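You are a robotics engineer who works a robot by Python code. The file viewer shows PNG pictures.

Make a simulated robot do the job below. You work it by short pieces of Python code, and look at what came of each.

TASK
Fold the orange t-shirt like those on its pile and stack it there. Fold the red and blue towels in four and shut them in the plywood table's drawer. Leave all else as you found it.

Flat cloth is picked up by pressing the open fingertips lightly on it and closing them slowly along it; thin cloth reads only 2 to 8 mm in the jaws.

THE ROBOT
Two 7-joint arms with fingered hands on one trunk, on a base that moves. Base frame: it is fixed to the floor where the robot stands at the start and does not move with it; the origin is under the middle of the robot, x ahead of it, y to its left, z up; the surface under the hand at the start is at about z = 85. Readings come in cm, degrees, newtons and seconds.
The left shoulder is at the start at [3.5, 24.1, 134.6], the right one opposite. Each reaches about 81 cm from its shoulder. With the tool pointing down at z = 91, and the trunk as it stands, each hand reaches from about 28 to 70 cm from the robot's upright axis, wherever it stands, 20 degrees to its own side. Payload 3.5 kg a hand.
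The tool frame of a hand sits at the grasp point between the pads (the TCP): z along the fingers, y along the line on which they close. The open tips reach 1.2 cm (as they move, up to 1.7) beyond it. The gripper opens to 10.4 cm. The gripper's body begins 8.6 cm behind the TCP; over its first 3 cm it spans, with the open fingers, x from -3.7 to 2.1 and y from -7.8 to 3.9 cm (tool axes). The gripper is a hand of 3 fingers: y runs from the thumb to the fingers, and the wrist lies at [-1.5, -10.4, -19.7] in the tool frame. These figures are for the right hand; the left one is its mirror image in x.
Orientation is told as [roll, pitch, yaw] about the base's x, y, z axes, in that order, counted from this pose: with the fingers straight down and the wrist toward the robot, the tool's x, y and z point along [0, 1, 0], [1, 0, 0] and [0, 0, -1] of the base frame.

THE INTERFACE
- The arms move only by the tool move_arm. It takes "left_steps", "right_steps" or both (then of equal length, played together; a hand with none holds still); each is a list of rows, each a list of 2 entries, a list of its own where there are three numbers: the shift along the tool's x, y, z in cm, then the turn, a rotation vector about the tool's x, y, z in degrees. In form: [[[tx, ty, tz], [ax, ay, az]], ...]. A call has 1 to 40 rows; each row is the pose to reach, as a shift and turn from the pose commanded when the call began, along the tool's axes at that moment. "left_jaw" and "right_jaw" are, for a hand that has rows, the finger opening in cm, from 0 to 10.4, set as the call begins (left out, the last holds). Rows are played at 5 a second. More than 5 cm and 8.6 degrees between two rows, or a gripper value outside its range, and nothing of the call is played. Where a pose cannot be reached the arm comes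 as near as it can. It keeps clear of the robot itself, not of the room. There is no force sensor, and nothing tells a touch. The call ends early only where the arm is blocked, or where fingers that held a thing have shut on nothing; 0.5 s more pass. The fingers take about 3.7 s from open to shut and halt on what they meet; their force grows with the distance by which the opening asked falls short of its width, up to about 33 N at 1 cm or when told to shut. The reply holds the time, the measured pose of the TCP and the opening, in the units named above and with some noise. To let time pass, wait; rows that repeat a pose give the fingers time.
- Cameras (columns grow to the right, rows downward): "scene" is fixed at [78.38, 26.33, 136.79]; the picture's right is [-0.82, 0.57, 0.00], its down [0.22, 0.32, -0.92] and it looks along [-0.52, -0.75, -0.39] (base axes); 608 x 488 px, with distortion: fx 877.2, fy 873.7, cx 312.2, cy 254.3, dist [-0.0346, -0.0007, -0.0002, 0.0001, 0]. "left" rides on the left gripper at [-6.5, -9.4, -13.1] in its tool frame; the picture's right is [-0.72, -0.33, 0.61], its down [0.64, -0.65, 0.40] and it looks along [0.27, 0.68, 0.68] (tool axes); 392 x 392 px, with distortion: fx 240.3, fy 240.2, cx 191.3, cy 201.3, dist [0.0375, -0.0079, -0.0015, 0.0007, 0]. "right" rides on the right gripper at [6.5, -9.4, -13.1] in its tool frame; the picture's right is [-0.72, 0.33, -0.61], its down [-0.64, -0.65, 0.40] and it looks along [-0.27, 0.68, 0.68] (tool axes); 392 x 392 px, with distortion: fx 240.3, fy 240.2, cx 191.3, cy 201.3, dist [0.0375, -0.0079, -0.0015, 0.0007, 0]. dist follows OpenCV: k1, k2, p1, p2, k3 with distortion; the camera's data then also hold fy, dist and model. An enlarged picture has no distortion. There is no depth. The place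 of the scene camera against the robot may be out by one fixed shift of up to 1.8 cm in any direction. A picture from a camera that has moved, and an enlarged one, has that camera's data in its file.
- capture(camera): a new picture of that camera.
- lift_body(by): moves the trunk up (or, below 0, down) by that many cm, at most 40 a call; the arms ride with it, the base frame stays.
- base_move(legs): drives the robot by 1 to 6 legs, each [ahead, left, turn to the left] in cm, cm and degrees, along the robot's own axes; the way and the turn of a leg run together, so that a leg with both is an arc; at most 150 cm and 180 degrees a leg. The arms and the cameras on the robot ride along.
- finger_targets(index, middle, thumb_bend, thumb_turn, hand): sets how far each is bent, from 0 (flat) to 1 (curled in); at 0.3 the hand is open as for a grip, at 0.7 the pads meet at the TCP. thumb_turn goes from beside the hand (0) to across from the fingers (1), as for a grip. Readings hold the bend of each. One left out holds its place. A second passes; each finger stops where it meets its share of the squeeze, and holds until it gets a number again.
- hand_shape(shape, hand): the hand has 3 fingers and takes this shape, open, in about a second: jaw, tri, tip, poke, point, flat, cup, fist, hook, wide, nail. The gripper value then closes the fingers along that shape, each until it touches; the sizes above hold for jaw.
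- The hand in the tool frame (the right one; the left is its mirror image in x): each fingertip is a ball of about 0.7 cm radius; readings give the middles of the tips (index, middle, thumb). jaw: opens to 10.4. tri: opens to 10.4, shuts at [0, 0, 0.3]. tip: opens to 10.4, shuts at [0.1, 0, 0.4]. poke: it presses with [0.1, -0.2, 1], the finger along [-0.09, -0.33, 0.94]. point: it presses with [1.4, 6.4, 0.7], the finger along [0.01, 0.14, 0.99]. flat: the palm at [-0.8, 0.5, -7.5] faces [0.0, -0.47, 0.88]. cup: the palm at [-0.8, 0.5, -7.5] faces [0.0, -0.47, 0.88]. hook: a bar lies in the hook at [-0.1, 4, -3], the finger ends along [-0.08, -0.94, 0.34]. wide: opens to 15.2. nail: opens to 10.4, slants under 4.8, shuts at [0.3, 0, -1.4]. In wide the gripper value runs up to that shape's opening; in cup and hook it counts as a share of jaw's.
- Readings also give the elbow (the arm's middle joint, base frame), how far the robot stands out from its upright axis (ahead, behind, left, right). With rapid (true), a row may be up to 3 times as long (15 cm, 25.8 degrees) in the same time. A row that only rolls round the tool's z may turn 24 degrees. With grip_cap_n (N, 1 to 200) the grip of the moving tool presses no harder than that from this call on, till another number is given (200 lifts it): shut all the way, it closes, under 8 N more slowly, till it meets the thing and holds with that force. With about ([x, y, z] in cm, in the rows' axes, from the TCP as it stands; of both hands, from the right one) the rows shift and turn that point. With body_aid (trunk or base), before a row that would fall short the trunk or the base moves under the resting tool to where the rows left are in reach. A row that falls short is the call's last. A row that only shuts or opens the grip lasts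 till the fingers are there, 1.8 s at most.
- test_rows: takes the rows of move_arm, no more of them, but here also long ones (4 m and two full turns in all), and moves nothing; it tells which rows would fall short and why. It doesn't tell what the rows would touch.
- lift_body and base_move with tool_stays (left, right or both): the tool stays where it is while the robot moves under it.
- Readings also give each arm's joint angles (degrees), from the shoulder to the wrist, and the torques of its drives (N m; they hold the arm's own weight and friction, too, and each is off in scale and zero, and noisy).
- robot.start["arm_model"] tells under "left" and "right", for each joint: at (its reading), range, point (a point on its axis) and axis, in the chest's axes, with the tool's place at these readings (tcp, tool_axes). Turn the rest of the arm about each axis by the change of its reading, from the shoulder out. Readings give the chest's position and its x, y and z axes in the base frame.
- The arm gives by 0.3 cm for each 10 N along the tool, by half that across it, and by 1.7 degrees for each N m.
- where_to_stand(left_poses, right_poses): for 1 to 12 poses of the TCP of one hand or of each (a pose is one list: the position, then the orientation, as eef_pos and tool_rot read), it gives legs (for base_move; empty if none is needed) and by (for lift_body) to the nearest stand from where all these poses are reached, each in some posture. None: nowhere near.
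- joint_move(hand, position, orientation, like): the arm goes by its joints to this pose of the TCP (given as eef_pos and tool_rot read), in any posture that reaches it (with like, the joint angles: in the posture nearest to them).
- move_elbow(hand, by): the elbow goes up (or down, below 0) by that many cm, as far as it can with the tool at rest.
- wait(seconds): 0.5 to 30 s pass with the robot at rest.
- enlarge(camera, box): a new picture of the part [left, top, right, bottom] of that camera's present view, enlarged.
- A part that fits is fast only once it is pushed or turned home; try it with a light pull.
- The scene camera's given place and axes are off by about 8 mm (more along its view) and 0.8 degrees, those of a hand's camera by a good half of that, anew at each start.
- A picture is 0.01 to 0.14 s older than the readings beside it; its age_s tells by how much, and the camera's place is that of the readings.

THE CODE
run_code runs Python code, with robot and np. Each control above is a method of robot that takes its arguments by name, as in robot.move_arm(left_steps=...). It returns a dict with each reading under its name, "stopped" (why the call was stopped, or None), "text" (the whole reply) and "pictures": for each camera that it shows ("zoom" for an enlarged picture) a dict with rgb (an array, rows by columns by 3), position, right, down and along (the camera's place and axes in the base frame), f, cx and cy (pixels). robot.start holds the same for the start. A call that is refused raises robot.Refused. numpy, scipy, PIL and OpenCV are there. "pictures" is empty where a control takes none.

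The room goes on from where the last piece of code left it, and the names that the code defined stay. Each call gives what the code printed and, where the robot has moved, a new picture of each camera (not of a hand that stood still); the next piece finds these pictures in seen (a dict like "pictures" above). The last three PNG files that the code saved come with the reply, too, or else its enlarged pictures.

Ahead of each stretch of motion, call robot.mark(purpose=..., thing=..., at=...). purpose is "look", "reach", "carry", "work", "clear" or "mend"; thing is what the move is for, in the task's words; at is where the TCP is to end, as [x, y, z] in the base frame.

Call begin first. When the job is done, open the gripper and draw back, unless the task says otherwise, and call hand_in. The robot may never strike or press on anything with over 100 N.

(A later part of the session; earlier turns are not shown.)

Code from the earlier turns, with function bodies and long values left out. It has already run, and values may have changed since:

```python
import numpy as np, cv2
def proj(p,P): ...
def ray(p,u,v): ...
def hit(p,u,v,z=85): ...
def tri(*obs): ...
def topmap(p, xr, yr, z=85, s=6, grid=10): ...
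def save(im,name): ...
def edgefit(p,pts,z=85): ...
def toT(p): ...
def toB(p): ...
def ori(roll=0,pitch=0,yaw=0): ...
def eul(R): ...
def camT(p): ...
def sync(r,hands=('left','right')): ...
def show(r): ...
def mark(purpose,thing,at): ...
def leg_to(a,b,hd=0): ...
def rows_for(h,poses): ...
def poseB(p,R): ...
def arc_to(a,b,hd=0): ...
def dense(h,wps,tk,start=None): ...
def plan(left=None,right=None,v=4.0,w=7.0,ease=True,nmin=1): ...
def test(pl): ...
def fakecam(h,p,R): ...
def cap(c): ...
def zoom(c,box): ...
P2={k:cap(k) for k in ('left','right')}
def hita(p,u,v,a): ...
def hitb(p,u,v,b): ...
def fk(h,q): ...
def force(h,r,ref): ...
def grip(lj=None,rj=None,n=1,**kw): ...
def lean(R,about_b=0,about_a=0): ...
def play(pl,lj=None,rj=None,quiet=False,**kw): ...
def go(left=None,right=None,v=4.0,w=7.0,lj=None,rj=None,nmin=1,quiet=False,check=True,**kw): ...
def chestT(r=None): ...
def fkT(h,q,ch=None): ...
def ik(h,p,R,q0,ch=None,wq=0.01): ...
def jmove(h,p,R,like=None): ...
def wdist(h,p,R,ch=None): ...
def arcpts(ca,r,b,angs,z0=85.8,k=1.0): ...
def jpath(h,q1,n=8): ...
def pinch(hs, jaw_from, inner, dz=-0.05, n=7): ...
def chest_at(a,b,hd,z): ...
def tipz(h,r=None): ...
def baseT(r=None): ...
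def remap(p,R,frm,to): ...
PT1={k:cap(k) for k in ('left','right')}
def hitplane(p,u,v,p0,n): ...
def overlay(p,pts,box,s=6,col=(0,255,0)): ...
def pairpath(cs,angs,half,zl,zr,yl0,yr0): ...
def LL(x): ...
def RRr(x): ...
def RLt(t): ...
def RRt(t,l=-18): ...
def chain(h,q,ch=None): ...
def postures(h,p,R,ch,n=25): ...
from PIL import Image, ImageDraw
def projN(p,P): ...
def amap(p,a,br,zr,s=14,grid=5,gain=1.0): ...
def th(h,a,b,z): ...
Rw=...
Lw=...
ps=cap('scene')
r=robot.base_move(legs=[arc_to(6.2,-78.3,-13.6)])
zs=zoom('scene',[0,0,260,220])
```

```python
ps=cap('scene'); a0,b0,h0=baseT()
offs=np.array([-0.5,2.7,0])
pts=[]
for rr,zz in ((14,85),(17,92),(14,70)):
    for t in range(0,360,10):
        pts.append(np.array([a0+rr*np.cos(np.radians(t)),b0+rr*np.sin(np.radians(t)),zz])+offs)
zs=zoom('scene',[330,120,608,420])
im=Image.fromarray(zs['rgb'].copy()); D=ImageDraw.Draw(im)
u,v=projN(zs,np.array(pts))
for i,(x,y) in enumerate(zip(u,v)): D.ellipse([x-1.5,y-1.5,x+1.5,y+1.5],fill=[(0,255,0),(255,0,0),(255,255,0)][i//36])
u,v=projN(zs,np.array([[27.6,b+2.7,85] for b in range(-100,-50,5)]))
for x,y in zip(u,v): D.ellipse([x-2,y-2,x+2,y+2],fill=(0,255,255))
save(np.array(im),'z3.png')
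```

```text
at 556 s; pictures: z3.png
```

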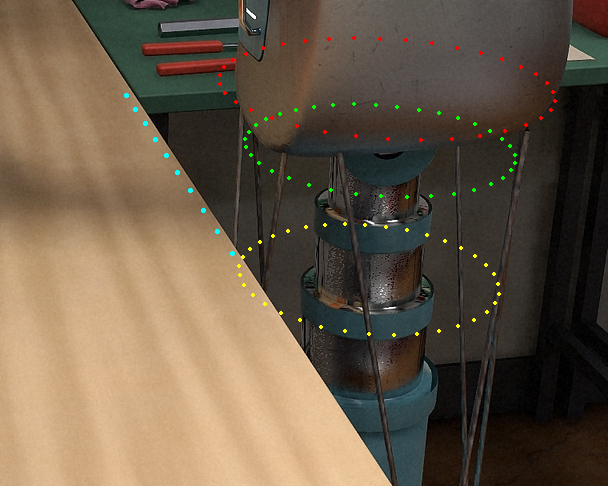

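```python
r=robot.base_move(legs=[arc_to(9.8,-78.2,-14)]); sync(r); show(r); print(r.get('cut short'))
ch=chestT()
print([(a,round(wdist('left',np.array([a,-103.3,116]),ori(0,-50,-36),ch),1),round(wdist('right',np.array([a,-126.1,116]),ori(0,-50,-14),ch),1)) for a in (82,83,84,85,86)])
for a in (84,85,86):
    Lw=[(np.array([74,-103.3,119.5]),ori(0,-48,-32)),(np.array([a,-103.3,116.]),ori(0,-52,-36))]
    Rw=[(np.array([74,-126.1,119.5]),ori(0,-48,-8)),(np.array([a,-126.1,116.]),ori(0,-52,-14))]
    print(a,test(plan(Lw,Rw,v=3)).split('\n')[0][:160])
```

```text
left T [ 71.82 -98.26 122.44] rot [  0.1 -41.9 -27.3] gap 0.0 elbow [ 48. -66. 114.] q [73.2, -0.8, -45.8, 88.3, 0.7, -71.5, 41.5]
right T [  70.94 -121.04  122.5 ] rot [  0.  -42.    0.3] gap 0.0 elbow [  24. -130.  124.] q [95.4, 54.1, -76.6, 89.3, 47.4, -31.8, 41.8]
t 556.9 base T [  9.6 -78.6] -13.8 chest [ 13.4 -79.2 123.7] bow 6.0 travel [-33.1, 42.3] out [72.0, 24.0, 30.0, 54.0] stopped None
None
[(82, 55.2, 54.4), (83, 56.0, 55.4), (84, 56.8, 56.3), (85, 57.6, 57.3), (86, 58.5, 58.2)]
84 every row is in reach
85 every row is in reach
86 every row is in reach
at 558 s; pictures: scene, right, left
```

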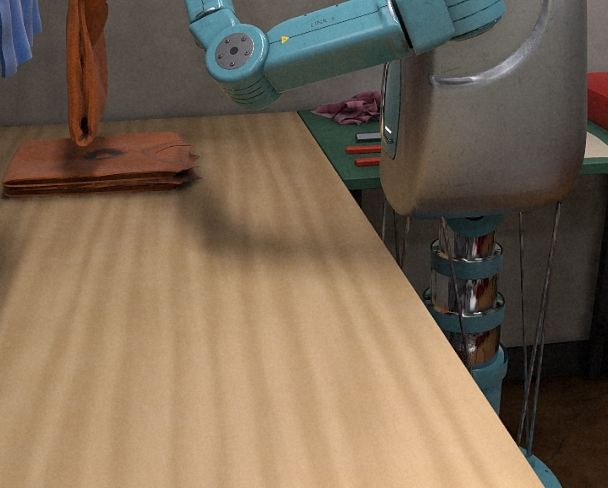

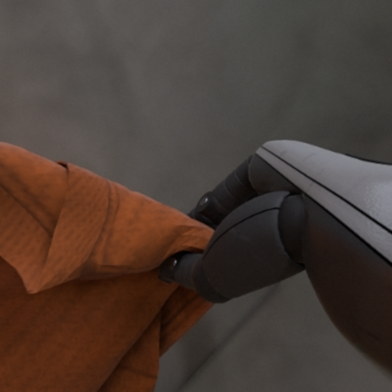

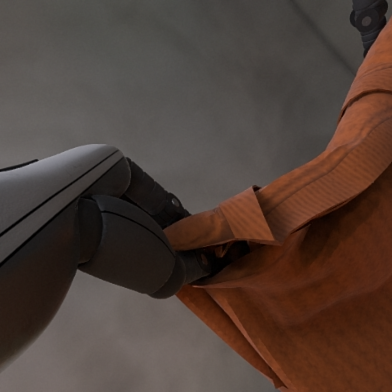

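```python
mark('carry','orange t-shirt',(84.5,-103.4,113))
r=go(left=[(np.array([75,-103.4,118.3]),ori(0,-50,-32))],right=[(np.array([75,-126.2,118.3]),ori(0,-50,-8))],v=1.6)
zs=zoom('scene',[0,80,210,220]); save(zs['rgb'],'z3.png')
ps=cap('scene')
save(topmap(zs,(45,95),(-135,-85),z=88.2,s=12,grid=5),'ts.png')
```

```text
left T [  74.88 -103.4   118.4 ] rot [  0.4 -50.1 -32.1] gap 0.0 elbow [ 48. -66. 114.] q [73.4, -1.2, -56.0, 73.7, -7.7, -49.1, 55.2]
right T [  74.88 -126.22  118.32] rot [ -0.1 -50.2  -7.8] gap 0.0 elbow [  26. -128.  119.] q [80.1, 48.0, -65.4, 78.3, 17.5, -24.6, 58.1]
t 561.2 base T [  9.6 -78.6] -13.8 chest [ 13.3 -79.2 123.8] bow 5.9 travel [-33.1, 42.3] out [77.0, 24.0, 30.0, 52.0] stopped None
at 562 s; pictures: scene, right, left, z3.png, ts.png
```

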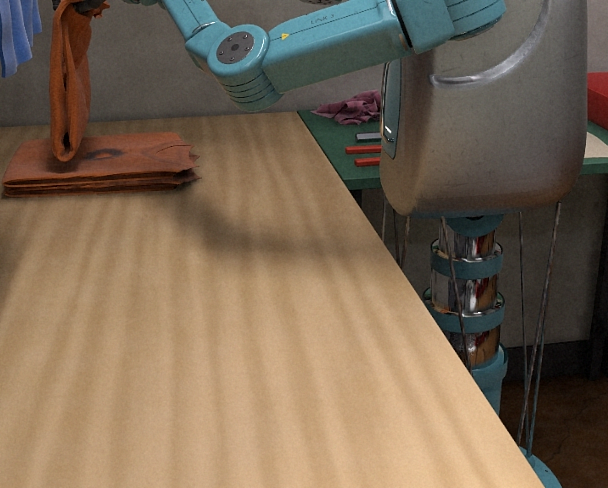

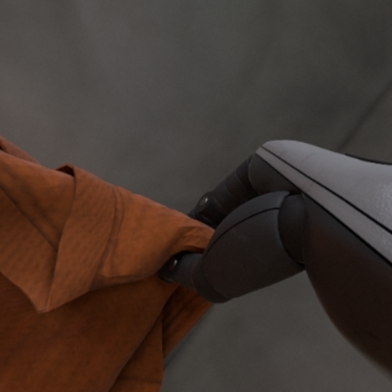

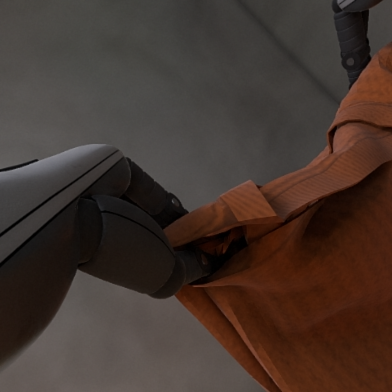

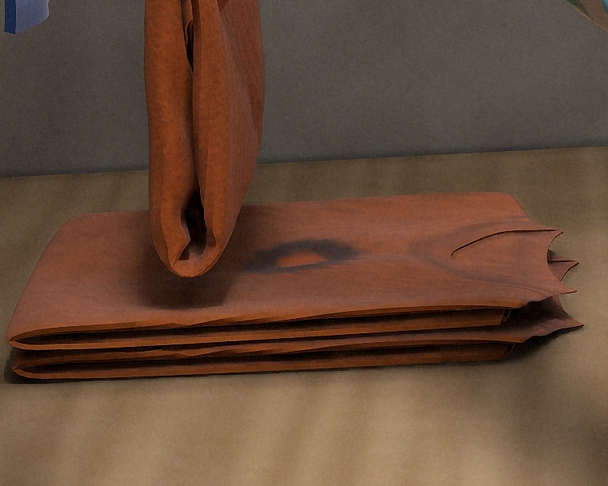

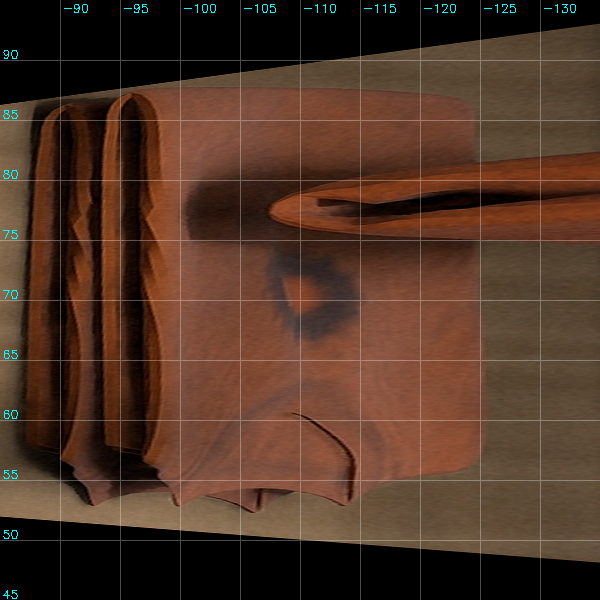

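```python
r=go(left=[(np.array([84.7,-102,117.3]),ori(0,-52,-35))],right=[(np.array([84.7,-124.8,117.3]),ori(0,-52,-13))],v=1.8,quiet=True)
r=go(left=[(np.array([84.5,-102,114.3]),None),(np.array([81,-102,112.8]),ori(0,-53,-34))],right=[(np.array([84.5,-124.8,114.3]),None),(np.array([81,-124.8,112.8]),ori(0,-53,-12))],v=1.2)
zs=zoom('scene',[0,0,240,220]); save(zs['rgb'],'z3.png')
```

```text
left T [  80.92 -101.96  112.9 ] rot [  0.1 -53.1 -34.4] gap 0.0 elbow [ 49. -65. 114.] q [76.7, 2.1, -67.5, 57.0, -16.4, -29.4, 76.6]
right T [  80.79 -124.88  112.92] rot [ -0.3 -53.1 -11.8] gap 0.0 elbow [  31. -122.  114.] q [70.9, 30.2, -51.4, 59.3, -5.5, -19.5, 62.3]
t 567.0 base T [  9.6 -78.6] -13.8 chest [ 13.3 -79.2 123.7] bow 6.0 travel [-33.1, 42.3] out [82.0, 24.0, 30.0, 45.0] stopped None
at 568 s; pictures: scene, right, left, z3.png
```

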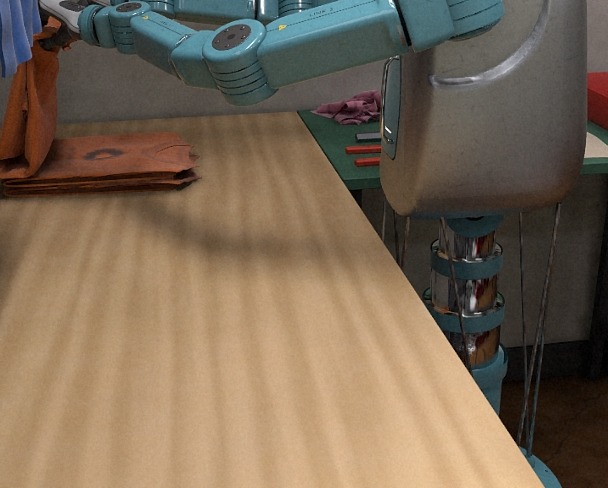

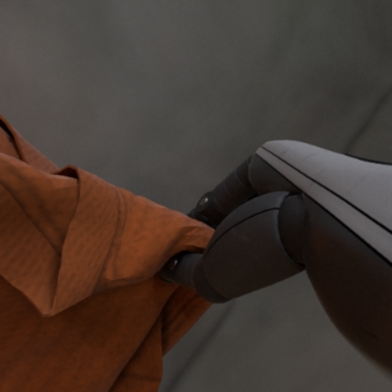

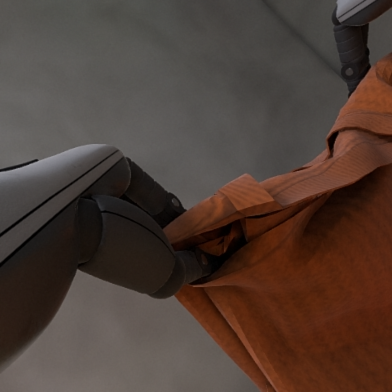

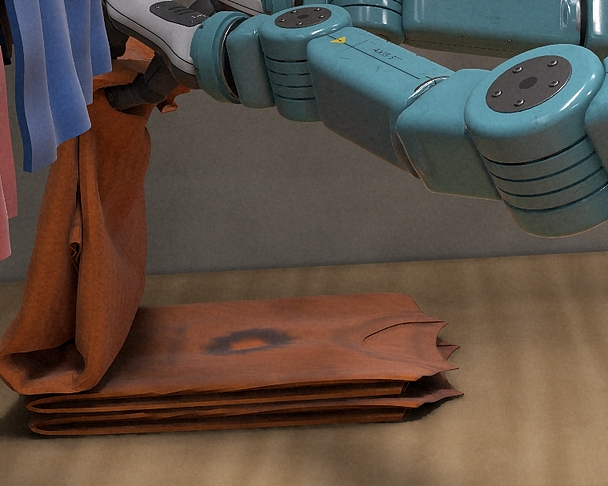

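```python
mark('carry','orange t-shirt',(61.3,-102.3,91.4))
W=[(75,109,-54),(68.5,102.5,-56),(63.6,96,-58),(61.3,91.5,-60)]
r=go(left=[(np.array([a,-102.2,z]),ori(0,p,y)) for (a,z,p),y in zip(W,(-31,-27,-23,-20))],right=[(np.array([a,-125.0,z]),ori(0,p,y)) for (a,z,p),y in zip(W,(-8,-3,2,5))],v=2.0)
zs=zoom('scene',[0,70,280,230]); save(zs['rgb'],'z3.png')
```

```text
left T [  61.16 -102.19   91.63] rot [ -0.1 -59.9 -19.8] gap 0.0 elbow [ 39. -67. 101.] q [46.8, -5.7, -88.2, 64.7, -60.0, -72.0, 106.8]
right T [  61.1  -125.01   91.57] rot [  0.  -60.2   4.9] gap 0.0 elbow [  13. -119.   98.] q [16.0, 29.3, -5.2, 73.7, -28.4, 26.1, 58.5]
t 571.4 base T [  9.6 -78.6] -13.8 chest [ 13.3 -79.2 123.7] bow 6.0 travel [-33.1, 42.3] out [63.0, 24.0, 30.0, 48.0] stopped None
at 572 s; pictures: scene, right, left, z3.png
```

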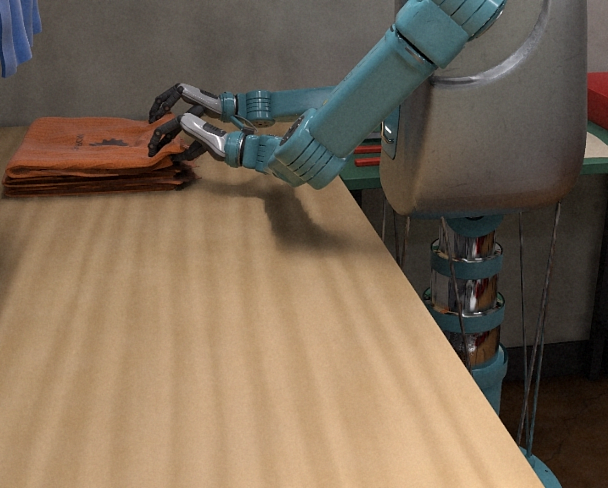

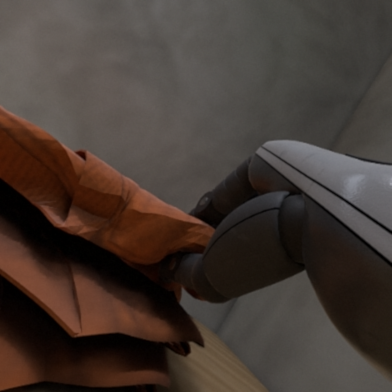

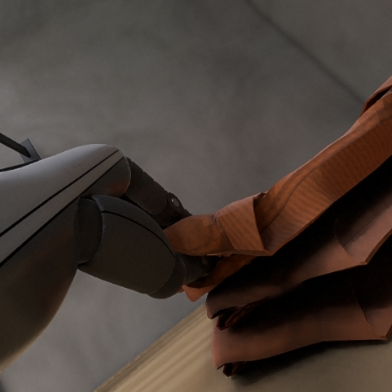

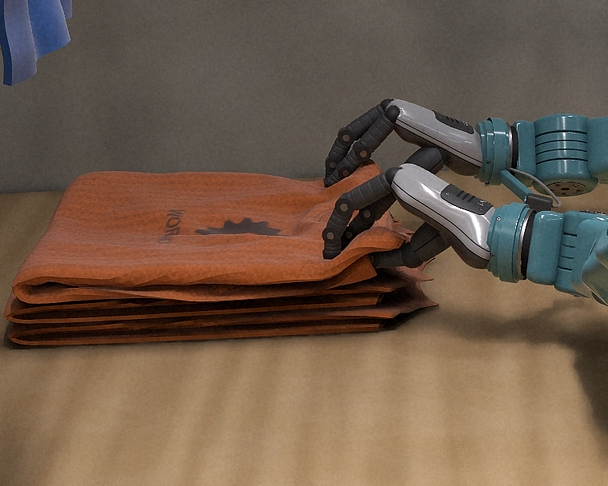

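```python
pl_=cap('left'); pr_=cap('right')
save(amap(pl_,57.5,(-122,-94),(83,97),s=22,grid=2,gain=1.9),'al.png')
save(amap(pr_,57.5,(-134,-106),(83,97),s=22,grid=2,gain=1.9),'ar.png')
```

```text
at 576 s; pictures: al.png, ar.png
```

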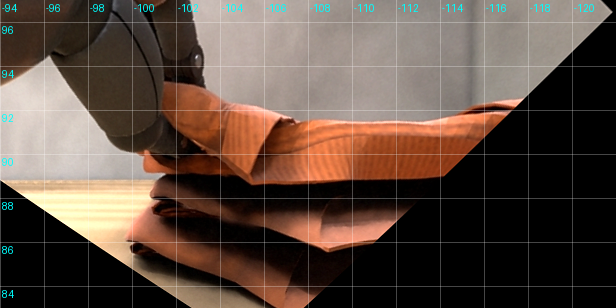

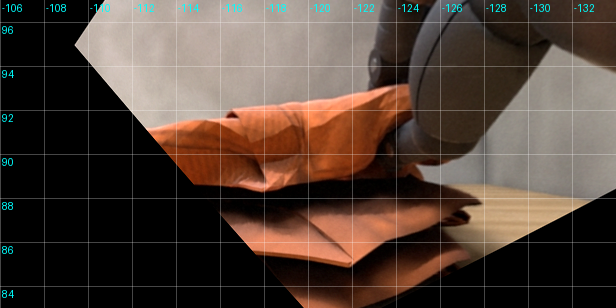

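```python
r=go(left=[(np.array([61,-102.8,91.2]),None)],right=[(np.array([61,-125.6,91.2]),None)],v=1,quiet=True)
mark('clear','orange t-shirt',(50,-102,104))
r=grip(lj=2.8,rj=2.8,n=3,quiet=True)
r=go(left=[(np.array([55,-101.8,91.3]),None),(np.array([51.5,-101,92.5]),ori(0,-56,-22))],right=[(np.array([55,-126.2,91.3]),None),(np.array([51.5,-126.5,92.5]),ori(0,-56,5))],v=1.6,lj=3.5,rj=3.5,quiet=True)
zs=zoom('scene',[0,70,280,230]); save(zs['rgb'],'z3.png')
```

```text
at 586 s; pictures: scene, right, left, z3.png
```

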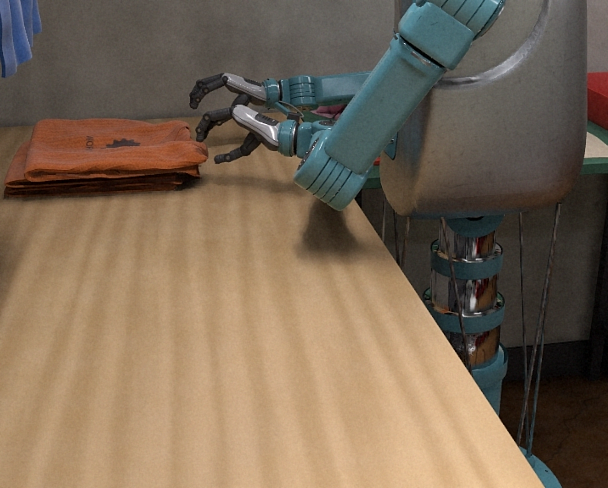

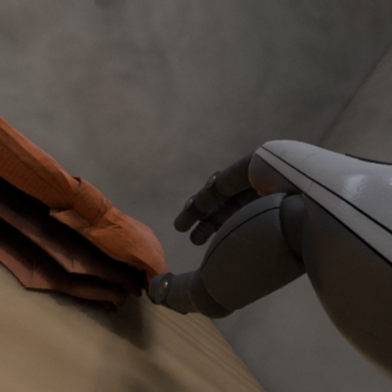

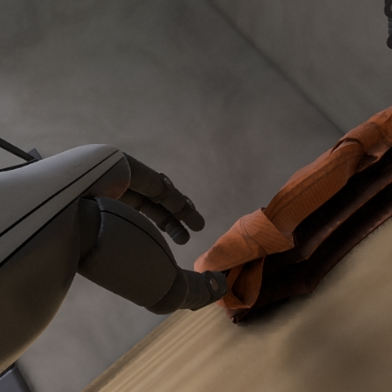

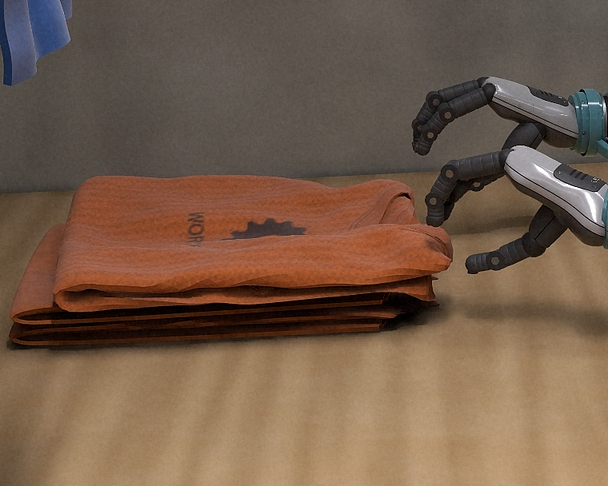

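```python
mark('mend','orange t-shirt',(69,-114,90.3))
pl=plan([(np.array([50,-99,97.]),ori(0,-45,-25)),(np.array([52,-88,106.]),ori(0,-5,-45))],[(np.array([51,-125,97.]),ori(0,-45,0)),(np.array([60,-116,103.]),ori(0,0,-5))],v=3,w=7)
t=test(pl); print(t.split('\n')[0])
if t.startswith('every'):
    r=play(pl,3,3)
    save(topmap(cap('left'),(45,95),(-135,-90),z=89.5,s=12,grid=5),'tl.png')
    save(topmap(cap('right'),(45,95),(-135,-90),z=89.5,s=12,grid=5),'tr.png')
```

```text
every row is in reach
left T [ 51.84 -88.01 106.1 ] rot [  0.1  -5.3 -45.1] gap 2.88 elbow [ 47. -56. 108.] q [59.8, 15.6, -50.3, 124.7, 35.5, -102.1, 41.5]
right T [  59.76 -116.04  103.05] rot [-0.2 -0.2 -4.9] gap 2.79 elbow [  25. -127.  114.] q [65.8, 45.0, -48.6, 99.5, 50.7, -79.8, 32.3]
t 588.3 base T [  9.6 -78.6] -13.8 chest [ 13.3 -79.2 123.7] bow 6.0 travel [-33.1, 42.3] out [64.0, 24.0, 37.0, 52.0] stopped None
at 588 s; pictures: scene, right, left, tl.png, tr.png
```

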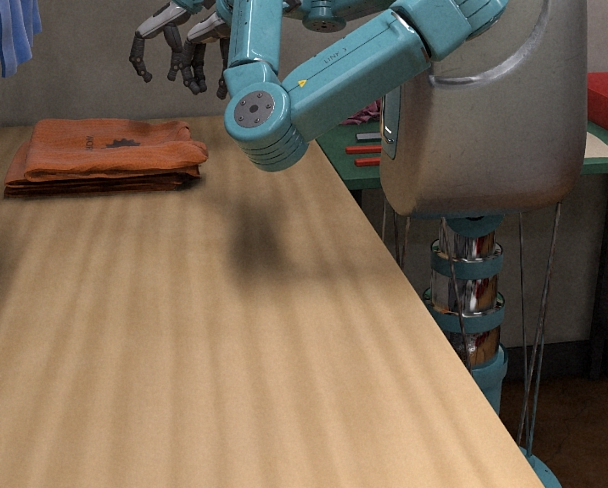

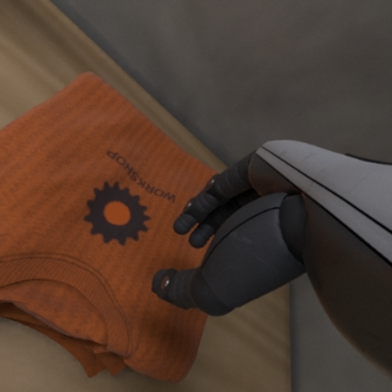

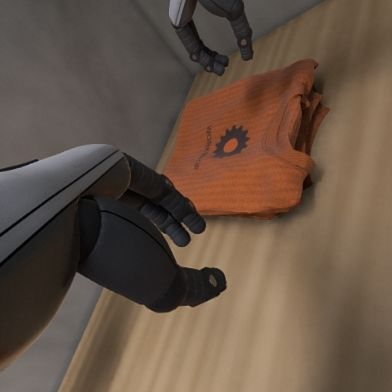

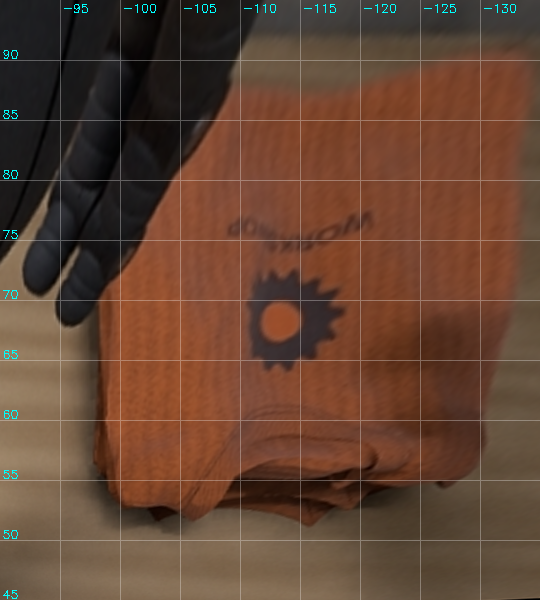

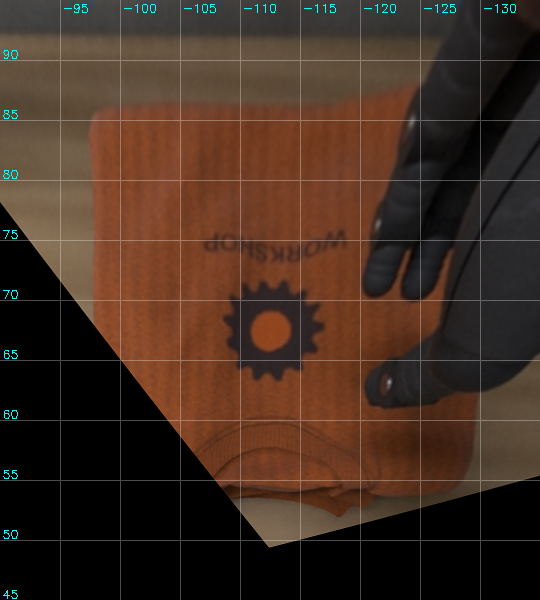

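```python
z_before=zoom('scene',[0,100,220,210])
r0=go(right=[(np.array([69,-114,94.]),ori(0,0,-5))],v=3,quiet=True)
r=go(right=[(np.array([69,-114,90.4]),None)],v=1.0,quiet=True)
print(force('right',r,r0)[0], tipz('right'), r['right_eef_pos'])
zs=zoom('scene',[0,100,220,210]); save(zs['rgb'],'z3.png')
```

```text
[-0.6 -0.5  1.1] [[71.12, -113.68, 90.11], [70.89, -115.29, 90.18], [66.67, -113.82, 90.19]] [15.82, -132.24, 90.51]
at 592 s; pictures: scene, right, z3.png
```

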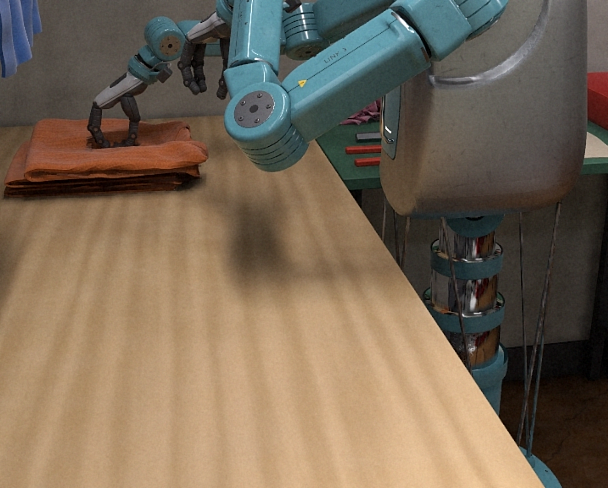

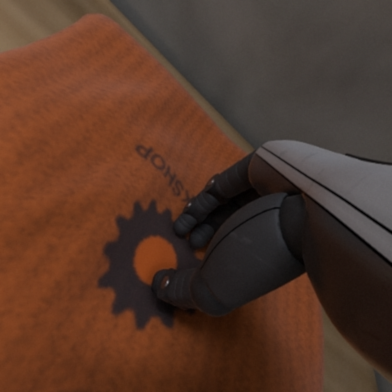

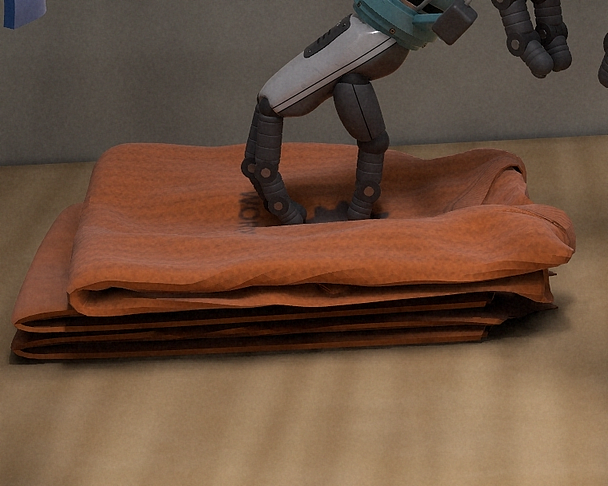

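```python
r=go(right=[(np.array([71,-114,90.4]),None)],v=0.6,quiet=True)
print(force('right',r,r0)[0], tipz('right'), r['right_finger_gap'])
zs=zoom('scene',[0,100,220,210]); save(zs['rgb'],'z3.png')
```

```text
[ 1.4 -0.4 -1. ] [[72.43, -113.54, 90.33], [72.55, -115.25, 90.26], [69.38, -113.77, 90.43]] 2.7
at 593 s; pictures: scene, right, z3.png
```

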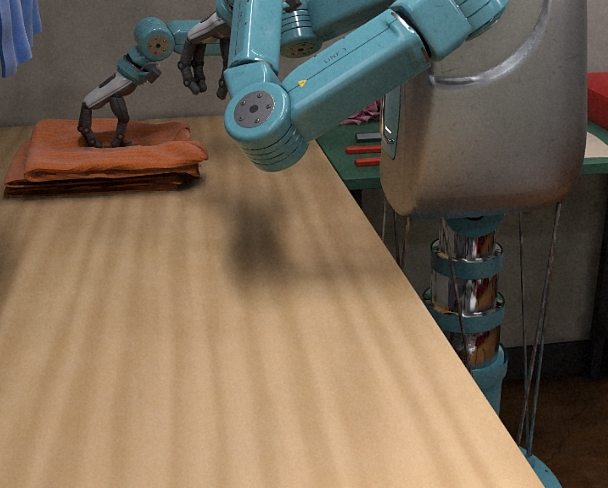

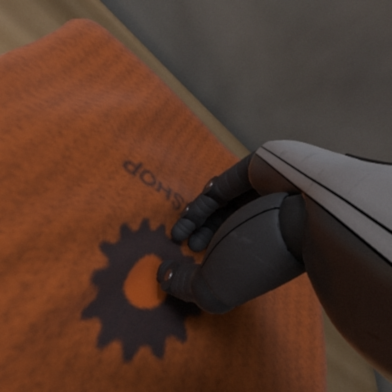

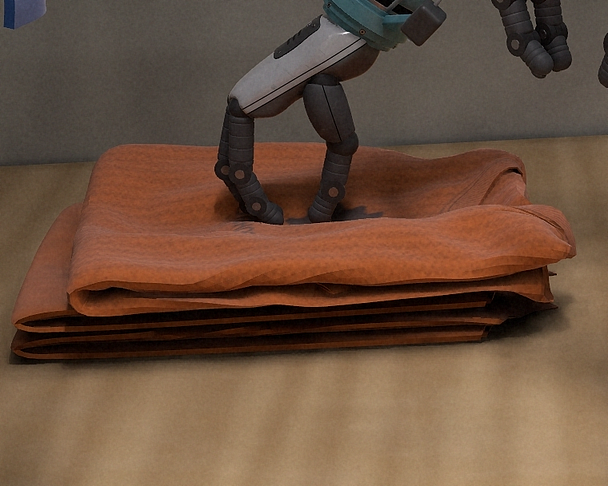

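```python
r=go(right=[(np.array([71,-114,89.85]),ori(0,-3,-5))],v=0.6,quiet=True)
print(force('right',r,r0)[0], tipz('right'), r['right_eef_pos'])
r=go(right=[(np.array([73.2,-114,89.85]),ori(0,-6,-5))],v=0.6,quiet=True)
print(force('right',r,r0)[0], tipz('right'), r['right_finger_gap'])
zs=zoom('scene',[0,100,220,210]); save(zs['rgb'],'z3.png')
```

```text
[-0.4 -0.8  5.2] [[72.49, -113.6, 90.01], [72.5, -115.27, 90.13], [69.07, -113.89, 90.0]] [17.65, -133.08, 90.35]
[-8.8 -0.4  9. ] [[74.53, -113.58, 90.23], [74.53, -115.24, 90.36], [70.52, -113.87, 89.85]] 2.29
at 596 s; pictures: scene, right, z3.png
```

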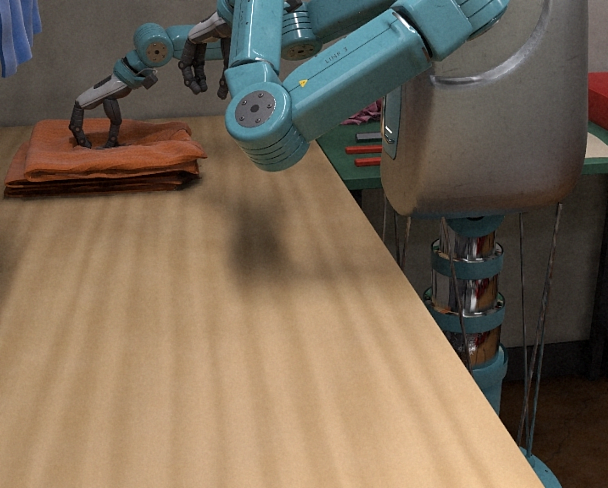

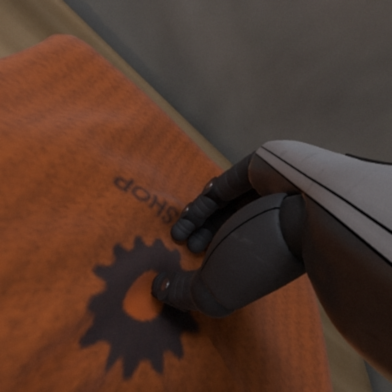

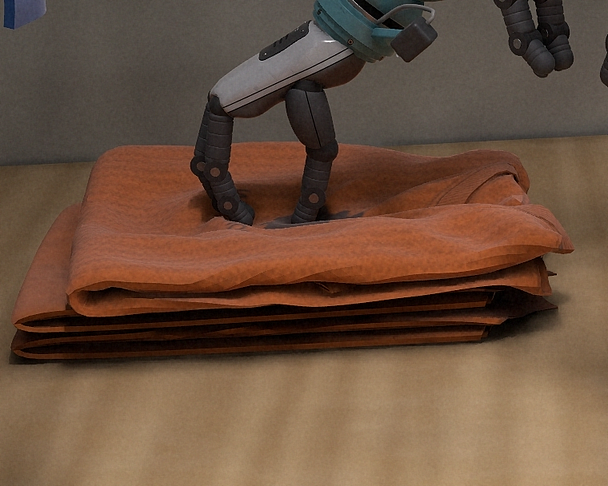

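```python
r=go(right=[(np.array([71.2,-114,90.05]),ori(0,-2,-5))],v=0.8,quiet=True)
mark('clear','orange t-shirt',(58,-110,108))
r=go(right=[(np.array([71,-114,94.]),None),(np.array([58,-114,107.]),ori(0,0,0))],v=3,quiet=True)
zs=zoom('scene',[0,100,220,210]); save(zs['rgb'],'z3.png')
save(topmap(cap('right'),(45,95),(-135,-90),z=90.3,s=12,grid=5),'tr.png')
```

```text
at 599 s; pictures: scene, right, z3.png, tr.png
```

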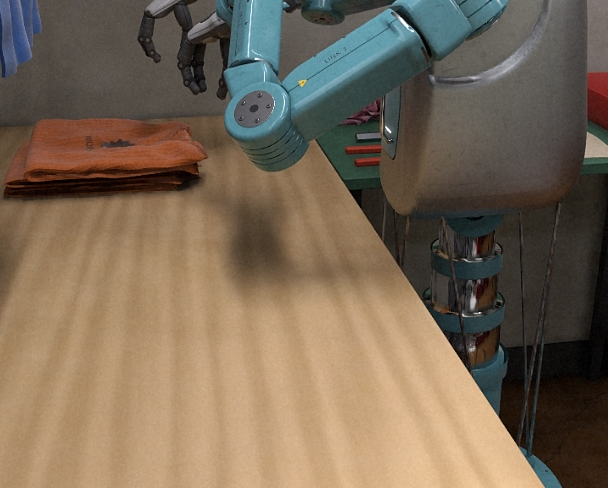

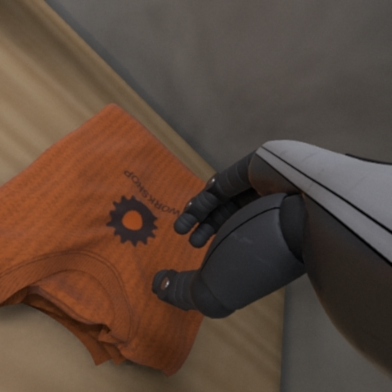

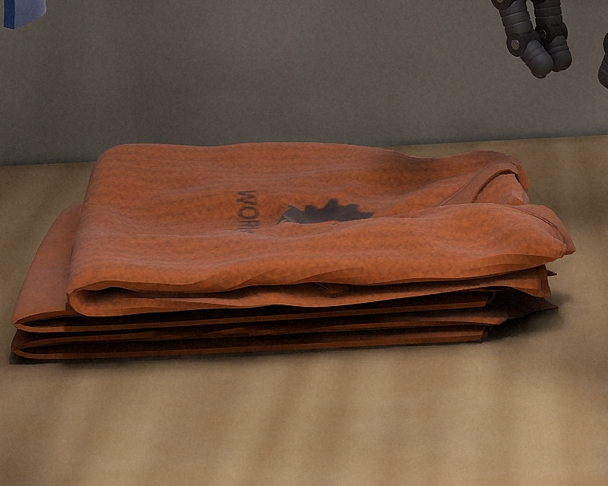

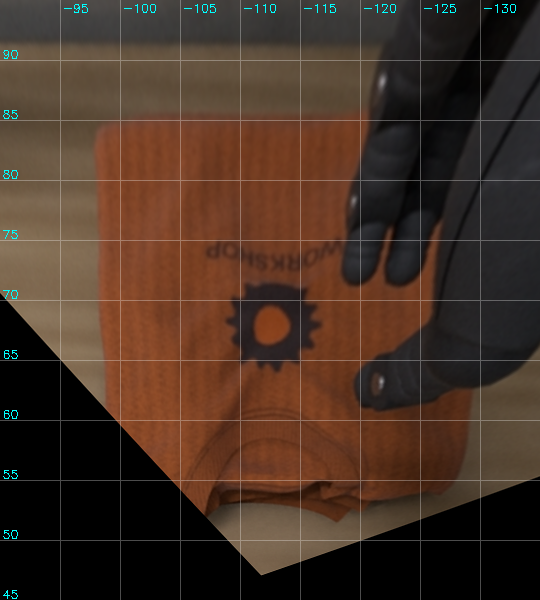

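```python
zs=zoom('scene',[0,0,90,110]); save(zs['rgb'],'z3.png')
for k,p in (('P2l',P2['left']),('PT1l',PT1['left']),('PT1r',PT1['right'])):
    print(k,np.round(p['position'],1),np.round(p['along'],2),p['f'],p['rgb'].shape)
save(amap(PT1['left'],77,(-95,15),(105,155),s=7,grid=10,gain=1.3),'a1.png')
save(amap(PT1['right'],77,(-95,15),(105,155),s=7,grid=10,gain=1.3),'a2.png')
```

```text
P2l [ 26.6  -4.  110.6] [ 0.99 -0.11  0.12] 240.3 (392, 392, 3)
PT1l [ 33.3 -65.6 130.2] [ 0.63  0.77 -0.05] 240.3 (392, 392, 3)
PT1r [ 43.2 -68.  132.2] [ 0.85  0.52 -0.05] 240.3 (392, 392, 3)
at 599 s; pictures: z3.png, a1.png, a2.png
```

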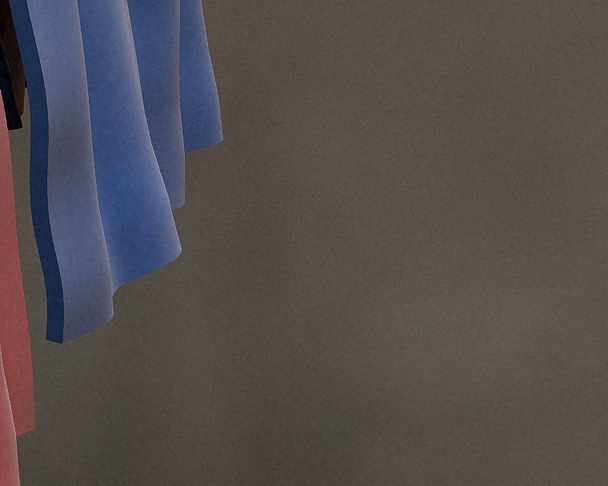

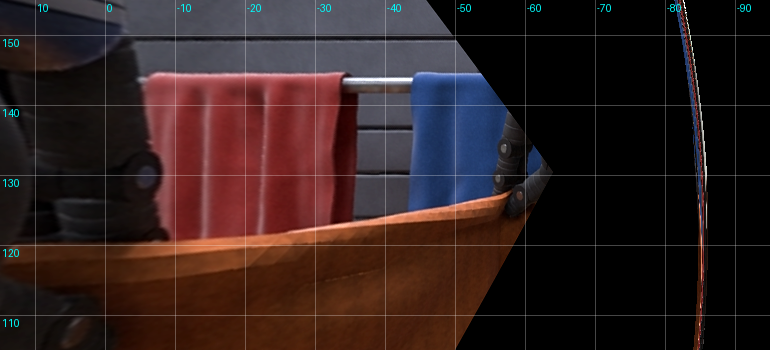

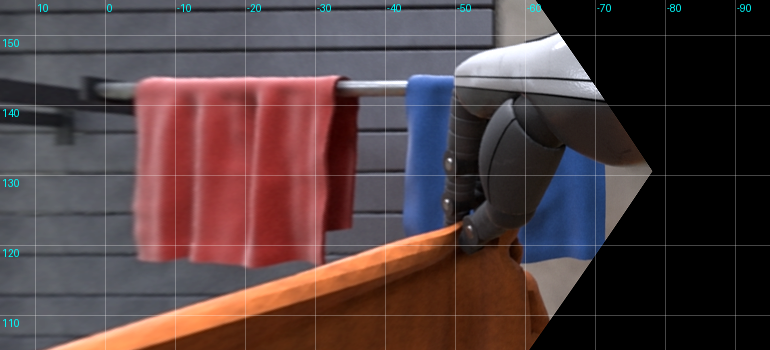

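```python
mark('reach','blue towel',(62,-46,114))
r=robot.base_move(legs=[arc_to(7.5,-59,0)]); sync(r); show(r)
pl=plan([(np.array([58,-50,108.]),ori(0,-25,-15)),(np.array([64,-46,112.]),ori(0,-58,0))],[(np.array([62,-77,109.]),ori(0,-28,0)),(np.array([64,-72,112.]),ori(0,-58,0))],v=3,w=7.5)
t=test(pl); print(t.split('\n')[0])
if t.startswith('every'):
    r=play(pl,7,7)
    PT={c:cap(c) for c in ('left','right','scene')}
    save(amap(PT['left'],76.5,(-80,-35),(110,150),s=13,grid=5,gain=1.3),'a1.png')
    save(amap(PT['right'],76.5,(-80,-35),(110,150),s=13,grid=5,gain=1.3),'a2.png')
```

```text
left T [ 50.85 -58.52 106.07] rot [  0.1  -5.4 -31.6] gap 2.88 elbow [ 38. -29. 108.] q [59.7, 15.6, -50.4, 124.6, 35.3, -101.9, 41.5]
right T [ 62.65 -82.49 107.12] rot [-0.1 -0.3 13.2] gap 3.07 elbow [  34. -103.  115.] q [69.0, 46.3, -46.9, 105.1, 56.2, -84.5, 31.2]
t 600.8 base T [  7.5 -59.2] -0.3 chest [ 11.3 -58.8 123.7] bow 5.9 travel [-33.1, 42.3] out [62.0, 24.0, 37.0, 52.0] stopped None
every row is in reach
left T [ 64.04 -46.   112.04] rot [ -0.1 -58.1   0.2] gap 7.16 elbow [ 30. -22. 102.] q [39.8, 29.7, -48.3, 125.9, -32.5, -68.6, 61.5]
right T [ 64.03 -72.01 111.97] rot [  0.3 -57.9  -0.4] gap 6.85 elbow [ 32. -99. 106.] q [51.1, 36.2, -61.2, 125.5, -30.1, -74.3, 72.6]
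t 603.2 base T [  7.5 -59.1] -0.3 chest [ 11.3 -58.8 123.7] bow 6.0 travel [-33.1, 42.3] out [60.0, 24.0, 44.0, 47.0] stopped None
at 603 s; pictures: scene, right, left, a1.png, a2.png
```

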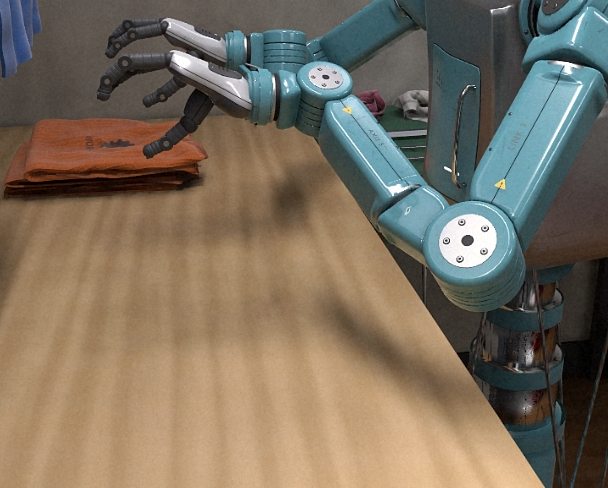

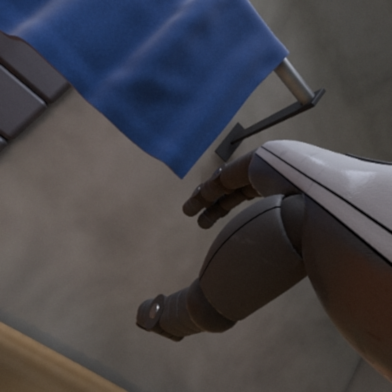

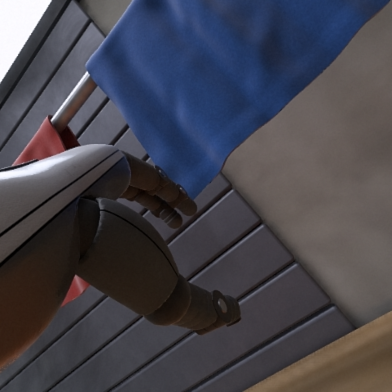

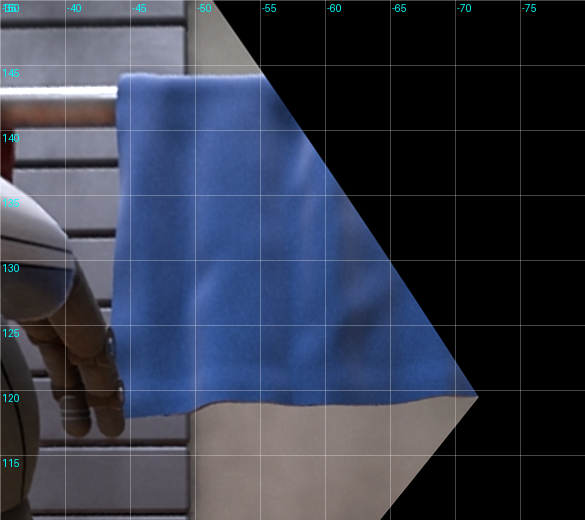

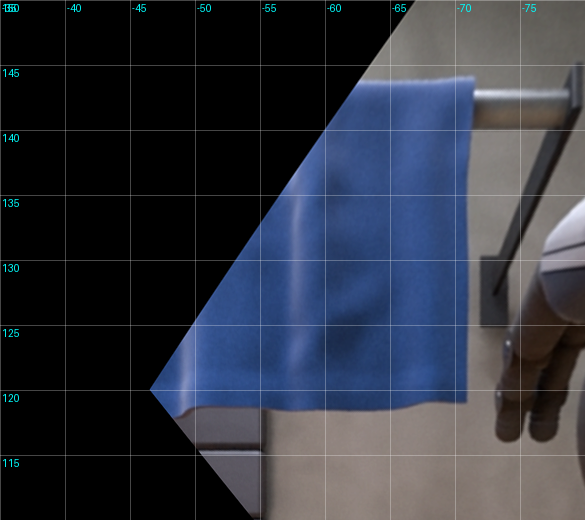

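```python
zs=zoom('scene',[0,0,112,90]); save(zs['rgb'],'z3.png')
zr=zoom('right',[110,110,230,230]); save(zr['rgb'],'z2.png')
zl=zoom('left',[150,110,270,230]); save(zl['rgb'],'z1.png')
print(tri((PT['right'],181,179),(PT['scene'],41,33)))
print(tri((PT['left'],391,5),(PT['right'],181,179)))
```

```text
(array([ 74.78894383, -70.41674891, 118.11528916]), [0.44, 0.44])
(array([ 75.21623372, -70.60015769, 118.72083253]), [0.04, 0.04])
at 603 s; pictures: z3.png, z2.png, z1.png
```

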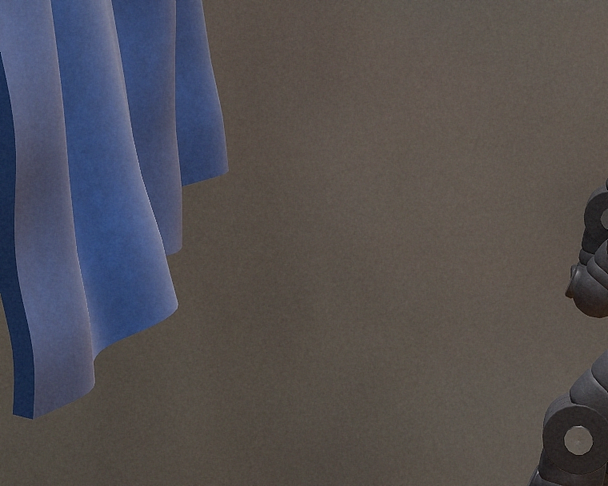

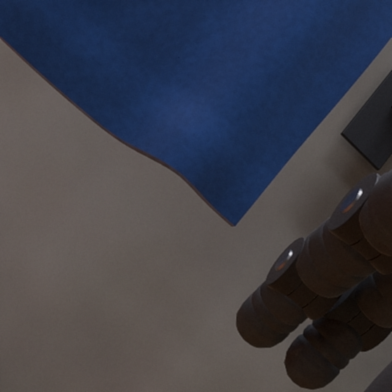

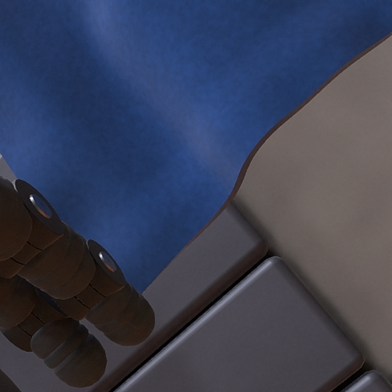

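```python
c=hitb(zs,228,174,-70.6); print('scene right corner',np.round(c,2))
zz=c[2]
for uv in [(182,186),(182,248),(177,308),(135,334),(95,365),(94,387),(60,408),(34,418),(14,415)]:
    print(uv,np.round(hit(zs,*uv,zz)+np.array([75.1-c[0],0,0]),1))
print('L edge',[np.round(hit(zl,u,v,118.5),1) for u,v in [(145,290),(190,243),(232,198),(255,150),(320,90),(390,37)]])
print('R edge',[np.round(hit(zr,u,v,118.5),1) for u,v in [(233,226),(180,177),(110,134),(2,40)]])
```

```text
scene right corner [ 74.83 -70.6  117.79]
(182, 186) [ 76.1 -68.8 117.8]
(182, 248) [ 75.1 -59.4 117.8]
(177, 308) [ 74.4 -51.5 117.8]
(135, 334) [ 74.9 -48.6 117.8]
(95, 365) [ 75.4 -45.2 117.8]
(94, 387) [ 75.1 -42.8 117.8]
(60, 408) [ 75.5 -40.8 117.8]
(34, 418) [ 75.9 -39.9 117.8]
(14, 415) [ 76.3 -40.2 117.8]
L edge [array([ 79.5, -44. , 118.5]), array([ 78.6, -46.9, 118.5]), array([ 77.7, -49.5, 118.5]), array([ 74.9, -51.4, 118.5]), array([ 74.8, -54.3, 118.5]), array([ 75.8, -57.2, 118.5])]
R edge [array([ 74.6, -70.6, 118.5]), array([ 74.5, -68. , 118.5]), array([ 76.5, -65.3, 118.5]), array([ 76.8, -60.5, 118.5])]
at 603 s; pictures: none, as the robot has not moved
```

```python
mark('reach','blue towel',(76.8,-46.2,119.6))
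pl=plan([(np.array([68,-46.2,116.5]),ori(0,-92,0)),(np.array([72,-46.2,118.6]),ori(0,-110,0)),(np.array([76.9,-46.2,119.6]),ori(0,-112,0))],
        [(np.array([68,-69.5,117.]),ori(0,-92,0)),(np.array([72,-68.6,119.2]),ori(0,-110,0)),(np.array([76.5,-68.5,120.2]),ori(0,-112,0))],v=2.2,w=7)
t=test(pl); print(t.split('\n')[0])
if t.startswith('every'):
    r=play(pl)
    for h in ('left','right'): print(h,tipz(h))
    zs=zoom('scene',[0,0,160,130]); save(zs['rgb'],'z3.png')
```

```text
every row is in reach
left T [ 76.89 -46.24 119.59] rot [179.9 -68.1 180. ] gap 7.16 elbow [ 38. -31. 107.] q [59.3, 12.1, -58.3, 54.3, -113.3, -69.2, 143.3]
right T [ 76.56 -68.46 120.2 ] rot [ 179.7  -68.  -179.7] gap 6.85 elbow [ 40. -85. 109.] q [65.0, 9.5, -70.3, 52.0, -102.5, -74.5, 139.6]
t 605.9 base T [  7.5 -59.1] -0.3 chest [ 11.3 -58.8 123.7] bow 6.0 travel [-33.1, 42.3] out [72.0, 24.0, 36.0, 34.0] stopped None
left [[75.66, -46.75, 123.64], [75.71, -45.08, 123.59], [78.78, -46.21, 115.68]]
right [[75.35, -67.86, 124.25], [75.35, -69.5, 124.29], [78.49, -68.45, 116.29]]
at 607 s; pictures: scene, right, left, z3.png
```

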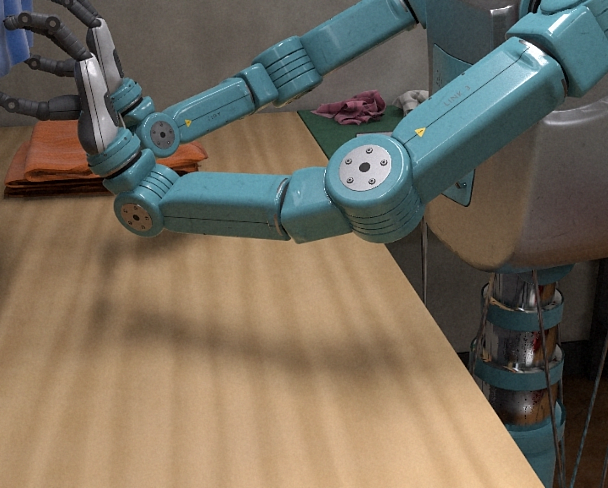

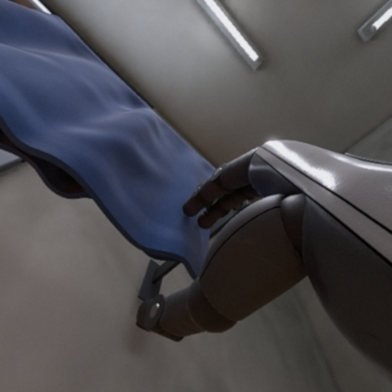

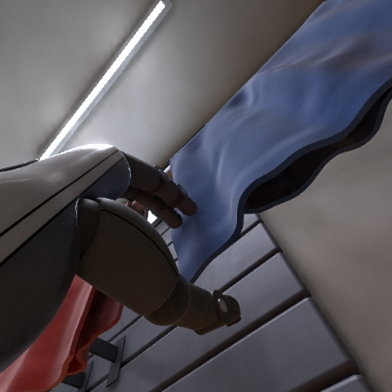

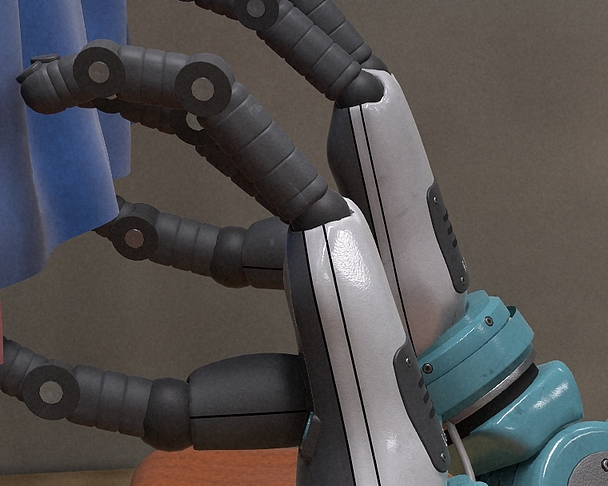

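```python
r=go(left=[(np.array([76.9,-46.2,120.3]),ori(0,-121,0))],right=[(np.array([76.5,-68.5,120.9]),ori(0,-121,0))],v=1,w=4,quiet=True)
for h in ('left','right'): print(h,tipz(h))
r=grip(lj=0,rj=0,n=3,quiet=True)
for h in ('left','right'): print(h,r[h+'_fingertips'],r[h+'_finger_gap'])
mark('carry','blue towel',(30,-46.2,140))
r=go(left=[(np.array([69,-46.2,121.]),ori(0,-110,0))],right=[(np.array([69,-68.5,121.3]),ori(0,-110,0))],v=2,quiet=True)
for h in ('left','right'): print(h,r[h+'_fingertips'],r[h+'_finger_gap'])
zs=zoom('scene',[0,0,160,130]); save(zs['rgb'],'z3.png')
```

```text
left [[75.07, -46.69, 124.1], [75.13, -45.02, 124.05], [79.4, -46.16, 116.73]]
right [[74.75, -67.94, 124.61], [74.75, -69.58, 124.65], [79.11, -68.52, 117.24]]
left [[-0.72, 0.32, 0.46], [1.06, 0.15, 0.41], [-0.05, -1.07, 0.36]] 0.0
right [[0.72, 0.0, 0.32], [-1.11, 0.19, 0.49], [-0.2, -0.82, 0.34]] 0.0
left [[-0.72, 0.32, 0.46], [1.06, 0.15, 0.41], [-0.05, -1.07, 0.36]] 0.0
right [[0.72, 0.0, 0.32], [-1.11, 0.19, 0.49], [-0.2, -0.82, 0.34]] 0.0
at 615 s; pictures: scene, right, left, z3.png
```

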